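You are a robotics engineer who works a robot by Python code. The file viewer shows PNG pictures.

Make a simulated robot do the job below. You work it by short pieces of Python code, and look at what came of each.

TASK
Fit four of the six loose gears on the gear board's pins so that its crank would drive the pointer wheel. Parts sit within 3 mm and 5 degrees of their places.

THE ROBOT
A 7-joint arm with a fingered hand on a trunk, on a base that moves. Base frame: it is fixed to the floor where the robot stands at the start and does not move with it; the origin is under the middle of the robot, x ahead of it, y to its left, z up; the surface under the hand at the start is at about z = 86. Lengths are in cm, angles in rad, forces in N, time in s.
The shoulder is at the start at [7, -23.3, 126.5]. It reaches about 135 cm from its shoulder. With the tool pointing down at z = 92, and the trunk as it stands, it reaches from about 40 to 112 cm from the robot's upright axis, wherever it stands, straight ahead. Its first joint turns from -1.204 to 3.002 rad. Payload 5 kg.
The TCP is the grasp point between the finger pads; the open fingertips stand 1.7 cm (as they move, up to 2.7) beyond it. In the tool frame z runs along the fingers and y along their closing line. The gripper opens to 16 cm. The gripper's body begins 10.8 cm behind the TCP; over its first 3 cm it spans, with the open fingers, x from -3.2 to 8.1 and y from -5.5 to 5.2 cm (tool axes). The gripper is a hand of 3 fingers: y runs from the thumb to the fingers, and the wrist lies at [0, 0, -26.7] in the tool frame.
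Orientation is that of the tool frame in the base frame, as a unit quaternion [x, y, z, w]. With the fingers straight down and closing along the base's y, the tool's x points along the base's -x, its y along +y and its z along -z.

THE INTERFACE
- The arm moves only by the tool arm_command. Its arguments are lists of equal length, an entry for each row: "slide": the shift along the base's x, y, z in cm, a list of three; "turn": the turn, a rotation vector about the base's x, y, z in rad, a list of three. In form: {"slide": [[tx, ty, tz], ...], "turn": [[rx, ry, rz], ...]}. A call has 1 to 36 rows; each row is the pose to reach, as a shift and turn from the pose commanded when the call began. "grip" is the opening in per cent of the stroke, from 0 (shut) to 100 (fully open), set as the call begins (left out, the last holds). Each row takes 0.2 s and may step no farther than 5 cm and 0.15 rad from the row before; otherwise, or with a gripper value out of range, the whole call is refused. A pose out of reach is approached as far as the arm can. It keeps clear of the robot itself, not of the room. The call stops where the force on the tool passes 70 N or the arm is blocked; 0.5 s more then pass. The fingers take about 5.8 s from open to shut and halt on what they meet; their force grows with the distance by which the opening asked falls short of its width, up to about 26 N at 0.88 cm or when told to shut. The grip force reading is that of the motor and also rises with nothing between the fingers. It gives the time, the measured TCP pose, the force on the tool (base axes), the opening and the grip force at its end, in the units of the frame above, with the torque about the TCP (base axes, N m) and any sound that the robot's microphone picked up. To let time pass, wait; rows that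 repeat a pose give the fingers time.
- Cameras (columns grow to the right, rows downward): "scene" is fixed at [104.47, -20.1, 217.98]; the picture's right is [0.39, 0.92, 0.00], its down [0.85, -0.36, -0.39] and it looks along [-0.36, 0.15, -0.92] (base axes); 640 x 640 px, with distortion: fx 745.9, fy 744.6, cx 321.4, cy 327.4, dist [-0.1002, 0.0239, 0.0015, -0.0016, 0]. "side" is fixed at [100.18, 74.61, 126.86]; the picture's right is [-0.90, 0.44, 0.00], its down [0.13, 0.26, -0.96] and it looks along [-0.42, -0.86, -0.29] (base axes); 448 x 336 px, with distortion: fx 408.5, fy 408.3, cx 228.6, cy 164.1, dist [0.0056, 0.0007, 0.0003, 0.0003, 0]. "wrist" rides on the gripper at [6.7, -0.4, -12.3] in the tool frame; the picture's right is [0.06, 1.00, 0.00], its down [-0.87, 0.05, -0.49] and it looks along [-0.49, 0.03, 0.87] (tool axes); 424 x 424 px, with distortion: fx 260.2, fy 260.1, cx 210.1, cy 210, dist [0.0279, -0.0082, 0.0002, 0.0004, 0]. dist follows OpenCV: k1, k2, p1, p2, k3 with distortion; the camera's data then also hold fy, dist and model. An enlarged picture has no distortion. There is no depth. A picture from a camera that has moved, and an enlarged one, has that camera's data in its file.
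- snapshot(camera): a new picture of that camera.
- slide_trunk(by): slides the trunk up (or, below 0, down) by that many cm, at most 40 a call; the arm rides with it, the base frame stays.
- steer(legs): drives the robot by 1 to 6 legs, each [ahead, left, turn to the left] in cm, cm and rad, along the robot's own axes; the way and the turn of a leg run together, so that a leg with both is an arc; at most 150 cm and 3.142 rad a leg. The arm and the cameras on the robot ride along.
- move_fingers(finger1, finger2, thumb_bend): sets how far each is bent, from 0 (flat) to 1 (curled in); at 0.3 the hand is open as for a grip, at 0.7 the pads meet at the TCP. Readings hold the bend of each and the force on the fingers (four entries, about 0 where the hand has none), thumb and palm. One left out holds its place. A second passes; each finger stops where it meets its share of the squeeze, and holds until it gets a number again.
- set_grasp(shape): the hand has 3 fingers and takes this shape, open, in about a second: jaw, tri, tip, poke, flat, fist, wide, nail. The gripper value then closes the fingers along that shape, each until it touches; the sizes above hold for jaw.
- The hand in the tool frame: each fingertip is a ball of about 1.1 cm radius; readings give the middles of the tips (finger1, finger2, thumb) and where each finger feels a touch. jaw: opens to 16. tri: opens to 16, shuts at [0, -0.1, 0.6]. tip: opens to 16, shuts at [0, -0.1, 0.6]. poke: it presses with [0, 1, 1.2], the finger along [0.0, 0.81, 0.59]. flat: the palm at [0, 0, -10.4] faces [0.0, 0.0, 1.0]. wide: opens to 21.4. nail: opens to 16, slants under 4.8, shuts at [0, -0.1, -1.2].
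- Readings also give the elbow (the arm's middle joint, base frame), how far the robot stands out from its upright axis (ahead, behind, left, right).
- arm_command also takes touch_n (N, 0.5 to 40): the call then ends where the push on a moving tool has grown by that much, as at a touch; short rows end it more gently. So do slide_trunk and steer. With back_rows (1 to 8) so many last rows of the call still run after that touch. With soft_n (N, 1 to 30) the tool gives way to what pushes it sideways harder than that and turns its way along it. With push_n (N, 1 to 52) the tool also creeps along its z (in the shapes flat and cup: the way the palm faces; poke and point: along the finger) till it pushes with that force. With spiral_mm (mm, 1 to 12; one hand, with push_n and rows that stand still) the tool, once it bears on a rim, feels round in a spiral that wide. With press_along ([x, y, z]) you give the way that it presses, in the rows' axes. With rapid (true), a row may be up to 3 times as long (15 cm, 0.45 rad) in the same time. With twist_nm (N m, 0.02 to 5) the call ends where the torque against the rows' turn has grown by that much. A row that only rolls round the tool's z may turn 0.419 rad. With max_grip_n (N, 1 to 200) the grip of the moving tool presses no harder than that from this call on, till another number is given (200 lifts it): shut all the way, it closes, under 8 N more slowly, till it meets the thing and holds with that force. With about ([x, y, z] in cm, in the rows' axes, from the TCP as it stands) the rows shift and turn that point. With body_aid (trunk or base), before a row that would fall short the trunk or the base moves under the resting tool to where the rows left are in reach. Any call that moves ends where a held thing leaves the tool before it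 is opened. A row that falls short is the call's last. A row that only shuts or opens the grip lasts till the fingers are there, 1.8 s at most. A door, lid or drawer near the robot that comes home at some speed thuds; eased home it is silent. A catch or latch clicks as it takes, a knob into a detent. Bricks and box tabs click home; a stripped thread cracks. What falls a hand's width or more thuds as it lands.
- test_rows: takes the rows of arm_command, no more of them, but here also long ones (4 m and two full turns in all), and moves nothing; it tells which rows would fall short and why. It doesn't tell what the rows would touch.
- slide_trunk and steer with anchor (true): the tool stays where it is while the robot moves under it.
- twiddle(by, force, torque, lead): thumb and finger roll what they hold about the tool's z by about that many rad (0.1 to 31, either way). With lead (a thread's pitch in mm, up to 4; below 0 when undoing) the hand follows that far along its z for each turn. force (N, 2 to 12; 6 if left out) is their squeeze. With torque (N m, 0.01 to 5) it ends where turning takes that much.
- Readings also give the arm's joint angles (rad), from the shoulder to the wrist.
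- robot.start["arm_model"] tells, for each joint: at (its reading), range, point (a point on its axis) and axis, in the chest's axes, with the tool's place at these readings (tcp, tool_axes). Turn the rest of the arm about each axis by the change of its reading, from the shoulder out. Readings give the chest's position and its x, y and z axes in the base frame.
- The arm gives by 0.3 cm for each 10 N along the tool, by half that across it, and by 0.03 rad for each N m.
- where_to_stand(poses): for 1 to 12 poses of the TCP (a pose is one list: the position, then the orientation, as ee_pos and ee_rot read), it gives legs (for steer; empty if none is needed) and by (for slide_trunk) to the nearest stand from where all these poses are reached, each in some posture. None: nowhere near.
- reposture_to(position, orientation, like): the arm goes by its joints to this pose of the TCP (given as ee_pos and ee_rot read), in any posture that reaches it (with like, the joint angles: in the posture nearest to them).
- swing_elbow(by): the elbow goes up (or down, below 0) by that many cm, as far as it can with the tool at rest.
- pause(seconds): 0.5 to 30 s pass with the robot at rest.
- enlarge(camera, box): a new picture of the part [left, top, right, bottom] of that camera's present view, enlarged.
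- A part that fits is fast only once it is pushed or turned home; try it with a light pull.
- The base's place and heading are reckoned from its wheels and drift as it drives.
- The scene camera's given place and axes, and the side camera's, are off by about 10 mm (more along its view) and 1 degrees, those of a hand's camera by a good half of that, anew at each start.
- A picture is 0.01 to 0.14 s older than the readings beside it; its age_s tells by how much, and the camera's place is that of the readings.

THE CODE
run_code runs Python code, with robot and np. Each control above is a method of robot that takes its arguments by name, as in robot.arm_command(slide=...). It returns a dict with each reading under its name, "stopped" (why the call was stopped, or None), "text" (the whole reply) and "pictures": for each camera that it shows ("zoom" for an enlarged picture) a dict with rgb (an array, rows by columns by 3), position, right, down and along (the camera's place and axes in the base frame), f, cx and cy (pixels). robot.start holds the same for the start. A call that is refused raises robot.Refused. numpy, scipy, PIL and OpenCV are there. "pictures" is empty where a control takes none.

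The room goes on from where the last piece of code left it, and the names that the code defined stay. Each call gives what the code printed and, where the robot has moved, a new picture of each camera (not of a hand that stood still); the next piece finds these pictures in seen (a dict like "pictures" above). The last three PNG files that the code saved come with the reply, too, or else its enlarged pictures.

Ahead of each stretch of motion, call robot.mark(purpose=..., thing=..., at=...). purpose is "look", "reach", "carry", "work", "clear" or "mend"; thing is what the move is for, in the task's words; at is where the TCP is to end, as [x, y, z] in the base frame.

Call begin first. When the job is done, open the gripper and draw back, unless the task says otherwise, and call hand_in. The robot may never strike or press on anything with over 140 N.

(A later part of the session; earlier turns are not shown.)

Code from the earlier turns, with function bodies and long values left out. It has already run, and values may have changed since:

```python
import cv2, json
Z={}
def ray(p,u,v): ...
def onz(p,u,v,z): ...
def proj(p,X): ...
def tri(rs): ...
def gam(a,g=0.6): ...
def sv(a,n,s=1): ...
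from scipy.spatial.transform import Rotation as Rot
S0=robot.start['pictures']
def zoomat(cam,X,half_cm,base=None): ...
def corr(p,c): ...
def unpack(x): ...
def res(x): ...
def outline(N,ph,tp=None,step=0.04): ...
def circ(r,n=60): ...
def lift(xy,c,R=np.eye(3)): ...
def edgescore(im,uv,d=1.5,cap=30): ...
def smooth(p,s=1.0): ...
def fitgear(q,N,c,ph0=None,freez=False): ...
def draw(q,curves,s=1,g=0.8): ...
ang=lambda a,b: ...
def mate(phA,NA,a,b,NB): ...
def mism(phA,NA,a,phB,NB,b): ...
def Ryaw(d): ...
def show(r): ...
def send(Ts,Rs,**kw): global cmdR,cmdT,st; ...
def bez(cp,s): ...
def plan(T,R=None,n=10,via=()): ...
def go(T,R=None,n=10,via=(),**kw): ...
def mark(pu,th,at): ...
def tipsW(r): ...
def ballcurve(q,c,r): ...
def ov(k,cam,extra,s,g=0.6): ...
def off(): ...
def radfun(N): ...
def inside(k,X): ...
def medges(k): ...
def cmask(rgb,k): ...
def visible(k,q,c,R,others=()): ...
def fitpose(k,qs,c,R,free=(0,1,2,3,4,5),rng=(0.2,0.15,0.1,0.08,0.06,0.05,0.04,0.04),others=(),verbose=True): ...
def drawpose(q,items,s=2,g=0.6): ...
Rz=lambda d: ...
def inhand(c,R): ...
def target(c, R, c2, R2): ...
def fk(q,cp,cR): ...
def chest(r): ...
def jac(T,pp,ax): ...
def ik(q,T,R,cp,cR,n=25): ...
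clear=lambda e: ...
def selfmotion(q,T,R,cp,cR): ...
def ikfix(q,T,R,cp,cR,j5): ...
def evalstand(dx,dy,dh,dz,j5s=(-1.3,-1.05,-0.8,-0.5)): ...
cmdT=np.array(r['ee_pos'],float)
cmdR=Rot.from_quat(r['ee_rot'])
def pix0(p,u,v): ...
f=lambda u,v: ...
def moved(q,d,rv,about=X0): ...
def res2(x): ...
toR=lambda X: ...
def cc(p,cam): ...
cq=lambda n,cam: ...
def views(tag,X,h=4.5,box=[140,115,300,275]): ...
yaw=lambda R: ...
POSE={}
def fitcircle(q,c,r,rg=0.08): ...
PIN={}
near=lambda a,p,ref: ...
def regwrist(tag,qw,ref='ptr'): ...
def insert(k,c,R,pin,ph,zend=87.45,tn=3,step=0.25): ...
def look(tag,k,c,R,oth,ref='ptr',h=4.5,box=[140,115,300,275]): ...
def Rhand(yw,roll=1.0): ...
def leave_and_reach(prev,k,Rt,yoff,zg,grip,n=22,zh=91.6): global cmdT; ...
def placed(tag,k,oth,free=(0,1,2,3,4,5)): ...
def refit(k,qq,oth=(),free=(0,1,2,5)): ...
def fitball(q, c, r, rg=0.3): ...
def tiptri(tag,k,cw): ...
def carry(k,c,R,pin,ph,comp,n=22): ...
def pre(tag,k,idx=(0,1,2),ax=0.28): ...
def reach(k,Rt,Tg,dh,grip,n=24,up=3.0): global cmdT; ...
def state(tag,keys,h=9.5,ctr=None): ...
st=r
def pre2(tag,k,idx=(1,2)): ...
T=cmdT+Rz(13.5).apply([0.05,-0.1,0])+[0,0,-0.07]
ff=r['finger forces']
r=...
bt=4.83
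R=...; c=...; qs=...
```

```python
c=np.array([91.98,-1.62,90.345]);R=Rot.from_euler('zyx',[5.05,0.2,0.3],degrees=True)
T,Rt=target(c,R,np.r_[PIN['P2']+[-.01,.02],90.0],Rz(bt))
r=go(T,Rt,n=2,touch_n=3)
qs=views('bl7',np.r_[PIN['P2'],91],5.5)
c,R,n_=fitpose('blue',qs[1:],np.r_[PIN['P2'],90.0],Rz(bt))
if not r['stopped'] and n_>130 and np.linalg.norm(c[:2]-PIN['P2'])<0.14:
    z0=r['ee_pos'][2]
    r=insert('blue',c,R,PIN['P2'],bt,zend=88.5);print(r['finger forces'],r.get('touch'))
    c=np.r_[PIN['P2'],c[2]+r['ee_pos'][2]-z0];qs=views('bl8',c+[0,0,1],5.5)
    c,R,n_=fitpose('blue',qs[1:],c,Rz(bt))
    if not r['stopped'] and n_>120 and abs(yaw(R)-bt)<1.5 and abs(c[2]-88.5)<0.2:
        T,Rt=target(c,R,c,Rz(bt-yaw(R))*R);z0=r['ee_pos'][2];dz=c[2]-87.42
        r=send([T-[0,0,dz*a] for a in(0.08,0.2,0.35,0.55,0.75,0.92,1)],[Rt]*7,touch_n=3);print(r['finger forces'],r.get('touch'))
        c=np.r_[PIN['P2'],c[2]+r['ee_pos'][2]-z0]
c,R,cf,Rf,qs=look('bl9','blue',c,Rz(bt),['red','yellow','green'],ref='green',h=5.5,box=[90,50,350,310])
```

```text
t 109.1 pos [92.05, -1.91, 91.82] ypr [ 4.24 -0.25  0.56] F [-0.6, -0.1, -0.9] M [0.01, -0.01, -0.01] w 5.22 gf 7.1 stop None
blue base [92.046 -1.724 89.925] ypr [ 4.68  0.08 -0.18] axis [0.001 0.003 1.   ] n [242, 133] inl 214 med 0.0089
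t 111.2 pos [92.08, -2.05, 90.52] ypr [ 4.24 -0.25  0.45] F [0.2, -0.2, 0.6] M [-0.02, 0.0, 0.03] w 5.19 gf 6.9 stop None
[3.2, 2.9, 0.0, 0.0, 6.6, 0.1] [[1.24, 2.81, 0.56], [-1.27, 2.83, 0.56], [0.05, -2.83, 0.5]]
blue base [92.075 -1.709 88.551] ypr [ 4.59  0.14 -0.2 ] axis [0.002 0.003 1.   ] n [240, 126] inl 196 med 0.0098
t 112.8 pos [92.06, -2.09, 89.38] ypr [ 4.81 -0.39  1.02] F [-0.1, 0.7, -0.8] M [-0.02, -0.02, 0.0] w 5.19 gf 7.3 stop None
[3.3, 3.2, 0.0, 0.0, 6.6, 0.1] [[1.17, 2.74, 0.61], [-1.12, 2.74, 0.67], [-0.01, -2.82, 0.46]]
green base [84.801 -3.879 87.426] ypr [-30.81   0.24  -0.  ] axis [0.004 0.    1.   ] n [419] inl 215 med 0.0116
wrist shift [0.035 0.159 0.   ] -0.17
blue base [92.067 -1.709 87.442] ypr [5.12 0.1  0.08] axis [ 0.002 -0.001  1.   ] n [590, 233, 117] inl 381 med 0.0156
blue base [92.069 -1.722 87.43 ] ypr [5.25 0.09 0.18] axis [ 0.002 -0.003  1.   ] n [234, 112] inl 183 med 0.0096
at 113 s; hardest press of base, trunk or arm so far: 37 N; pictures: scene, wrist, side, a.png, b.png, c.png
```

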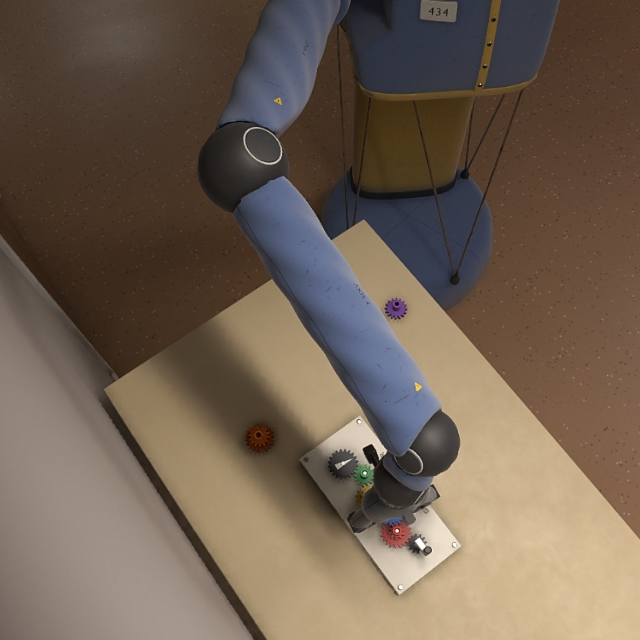

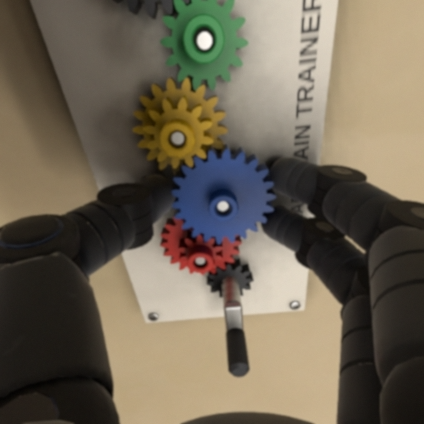

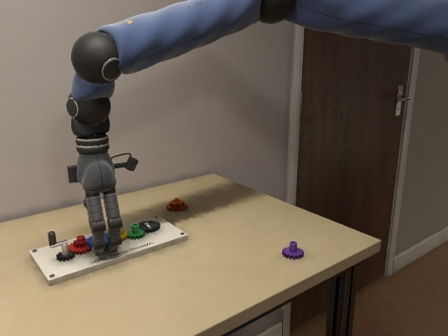

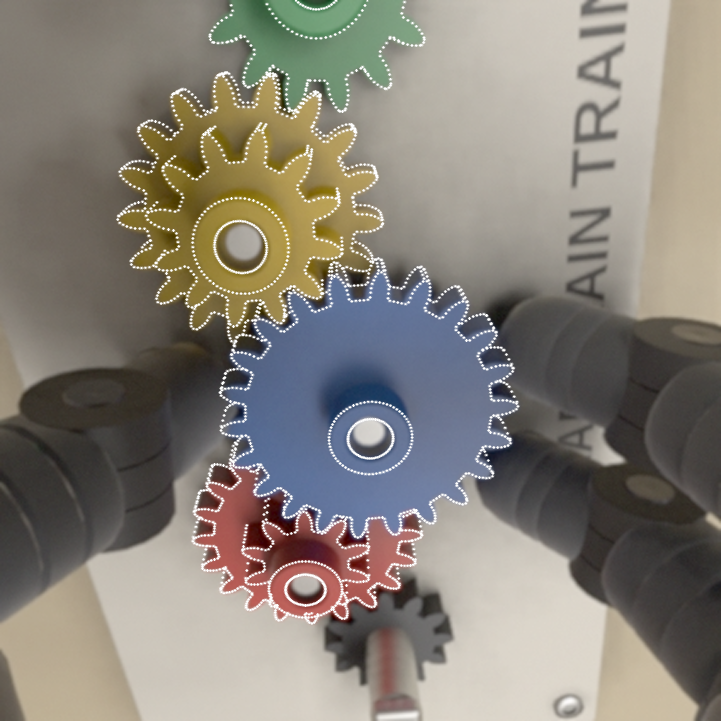

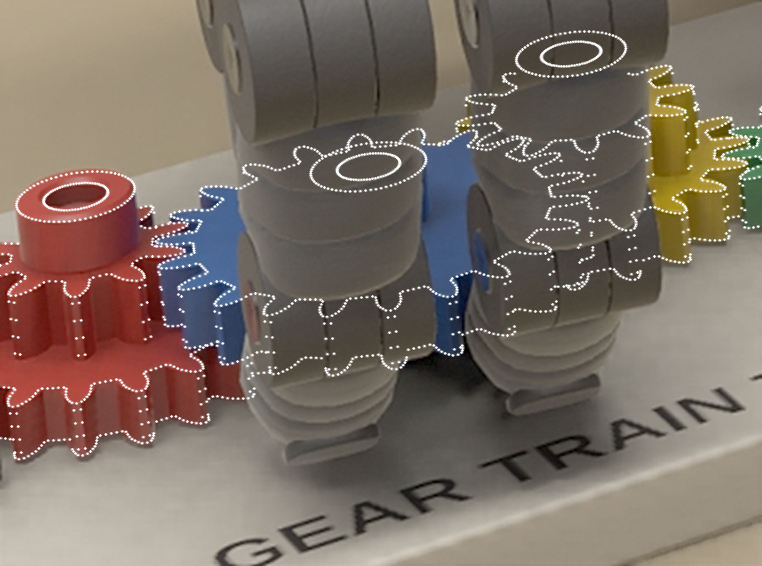

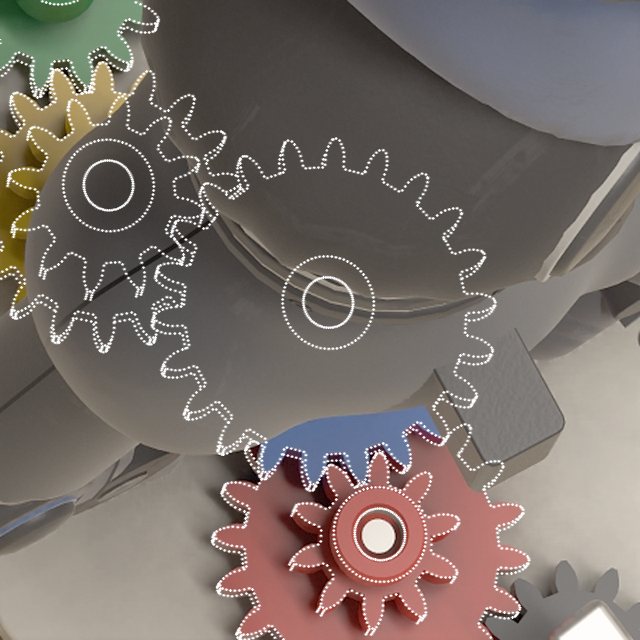

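```python
POSE['blue']=(cf,Rf)
Te=np.array([76.,4.,104.])
mark('clear','blue gear',Te)
r=send([cmdT+[0,0,0.03]],[cmdR],grip=42);print(r['finger forces'],r.get('touch'))
assert not r['stopped'] and max(r['finger forces'])<0.6
r=go(Te,n=16,via=[cmdT+[0,0,8],cmdT+[0,0,12]],grip=75);print(clear(r['elbow']))
im=state('s3',['blue','red','yellow','green','ptr','crank'],10.5)
sv(gam(Z['s3']['rgb'],0.9),'a.png',1.8)
sv(zoomat('side',np.r_[PIN['P3']+[1.8,1],89],12.5,cc(S0['side'],'side'))['rgb'],'b.png',2.6)
for k,p in [('red','P1'),('blue','P2'),('yellow','P3'),('green','P4')]:
    c,R=POSE[k];print(k,'off pin mm',round(10*np.linalg.norm(c[:2]-PIN[p]),2),'above seat mm',round(10*(c[2]-87.407),2),'tilt',round(np.degrees(np.arccos(R.apply([0,0,1])[2])),2))
for a,Na,b,Nb in [('crank',12,'red',20),('red',10,'blue',22),('blue',22,'yellow',12),('yellow',18,'green',14),('green',14,'ptr',20)]:
    print(a,b,'centres',np.linalg.norm((POSE[a][0]-POSE[b][0])[:2]).round(3),'pitch sum',(Na+Nb)/8,'tooth offset',round(mism(yaw(POSE[a][1]),Na,POSE[a][0],yaw(POSE[b][1]),Nb,POSE[b][0]),3))
o=robot.enlarge(camera='scene',box=[234,412,284,462])['pictures']['zoom']['rgb'];p=robot.enlarge(camera='side',box=[273,235,313,265])['pictures']['zoom']['rgb']
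sv(np.hstack([cv2.resize(Z['orange']['rgb'],(333,333)),cv2.resize(o,(333,333)),Z['purple_s']['rgb'],p]),'c.png')
```

```text
t 114.0 pos [92.07, -2.08, 89.41] ypr [ 4.81 -0.39  1.02] F [-0.3, -0.2, 0.0] M [0.02, 0.01, 0.0] w 6.64 gf 0.1 stop None
[0.1, 0.0, 0.1, 0.1, 0.0, 0.0] None
t 117.7 pos [76.18, 3.94, 103.78] ypr [ 4.81 -0.38  0.9 ] F [-0.3, 0.7, -1.1] M [0.0, 0.02, -0.03] w 11.91 gf 0.2 stop None
23.85107
blue base [92.071 -1.726 87.42 ] ypr [ 5.25  0.1  -0.12] axis [0.002 0.002 1.   ] n [773, 668] inl 681 med 0.0126
red base [95.966 -2.467 87.421] ypr [45.61  0.13 -0.03] axis [0.002 0.001 1.   ] n [593, 902] inl 772 med 0.0114
yellow base [88.802 -4.45  87.415] ypr [-2.57 -0.05 -0.04] axis [-0.001  0.001  1.   ] n [555, 386] inl 487 med 0.0109
green base [84.836 -3.722 87.425] ypr [-30.97   0.19   0.05] axis [ 0.003 -0.001  1.   ] n [495, 513] inl 540 med 0.0109
ptr base [81.575 -6.383 87.449] ypr [ 6.22  0.   -0.  ] axis [0. 0. 1.] n [450, 636] inl 597 med 0.0108
crank base [99.069  0.056 87.451] ypr [14.09  0.   -0.  ] axis [0. 0. 1.] n [294, 349] inl 367 med 0.0091
red off pin mm 0.16 above seat mm 0.14 tilt 0.14
blue off pin mm 0.22 above seat mm 0.13 tilt 0.16
yellow off pin mm 0.39 above seat mm 0.08 tilt 0.06
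green off pin mm 0.35 above seat mm 0.18 tilt 0.2
crank red centres 3.999 pitch sum 4.0 tooth offset 0.027
red blue centres 3.965 pitch sum 4.0 tooth offset 0.045
blue yellow centres 4.255 pitch sum 4.25 tooth offset -0.024
yellow green centres 4.032 pitch sum 4.0 tooth offset 0.092
green ptr centres 4.209 pitch sum 4.25 tooth offset -0.062
at 118 s; hardest press of base, trunk or arm so far: 37 N; pictures: scene, wrist, side, a.png, b.png, c.png
```

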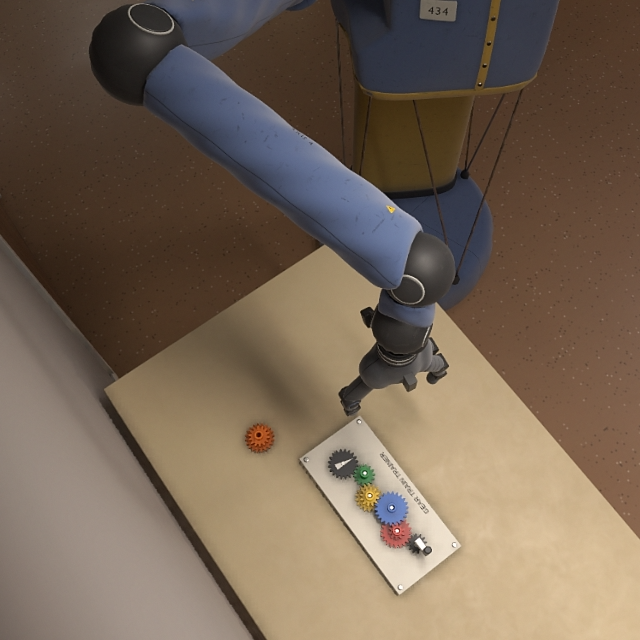

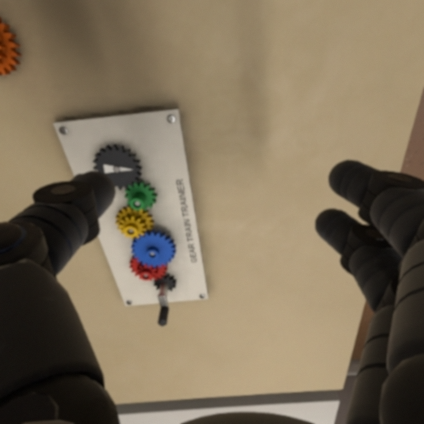

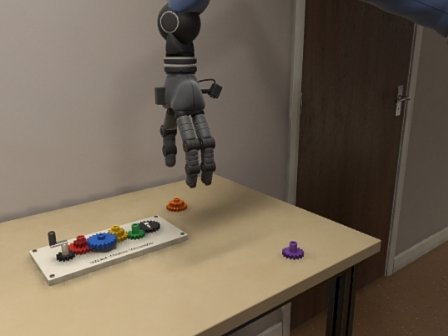

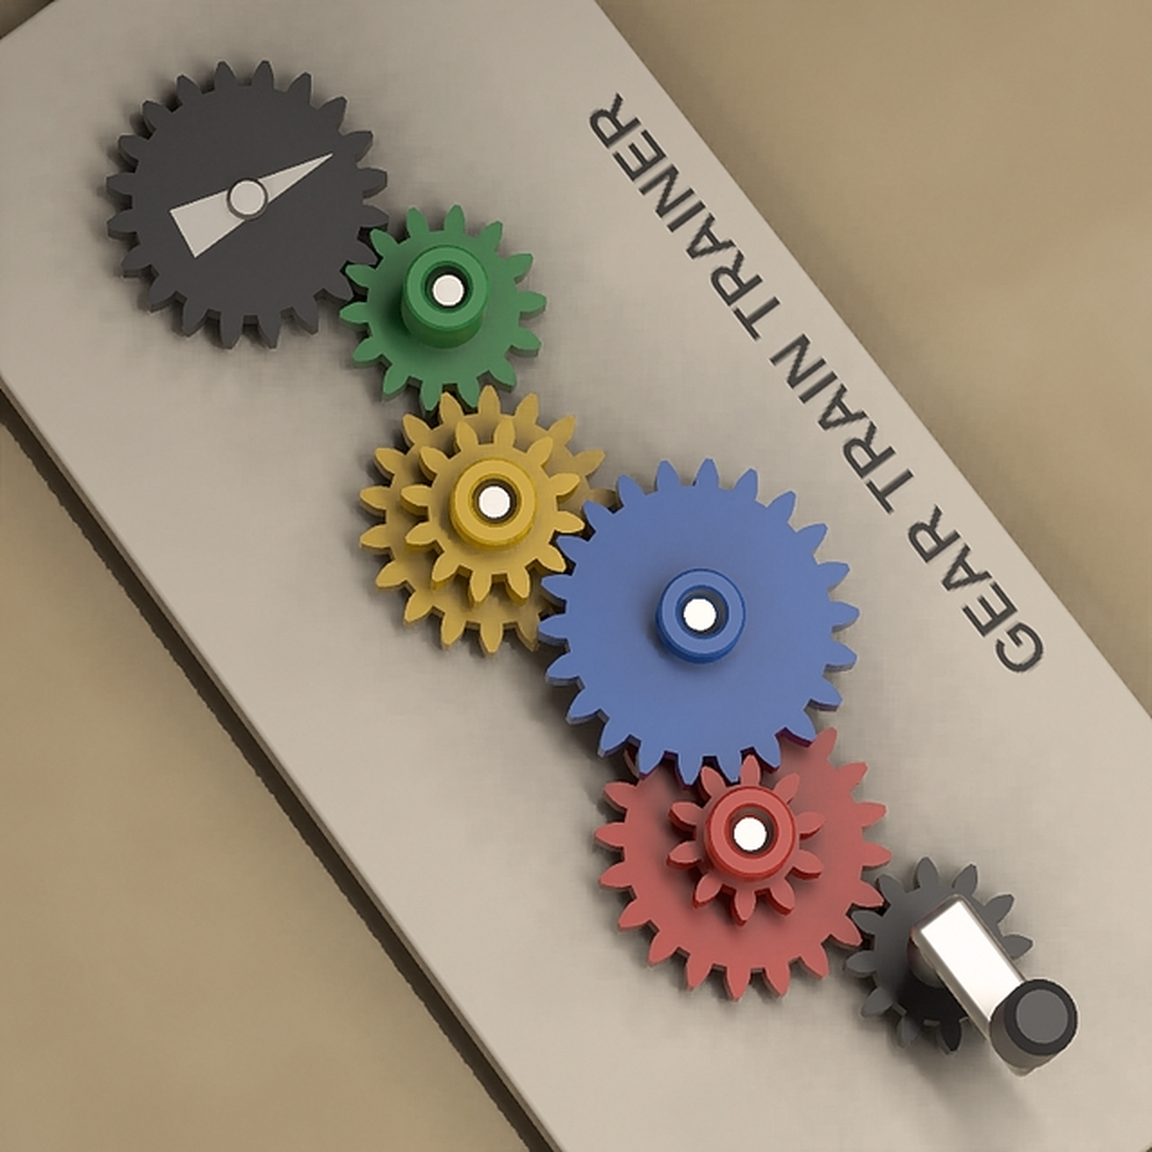

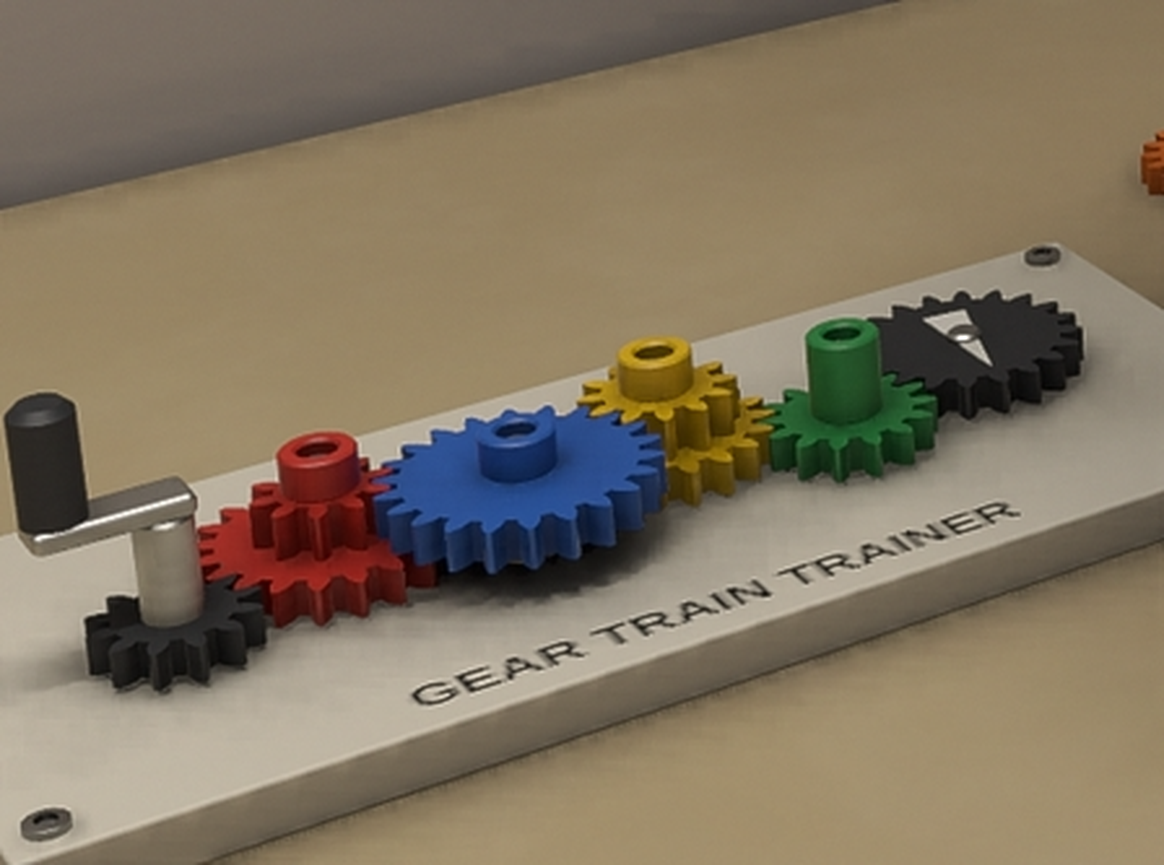

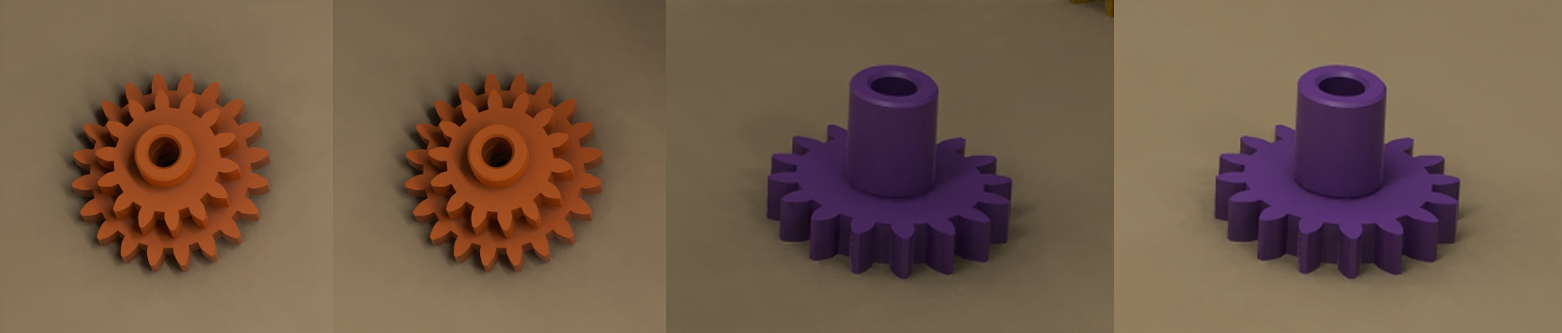

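Request:
hand_in()

```text
Handed in.
```

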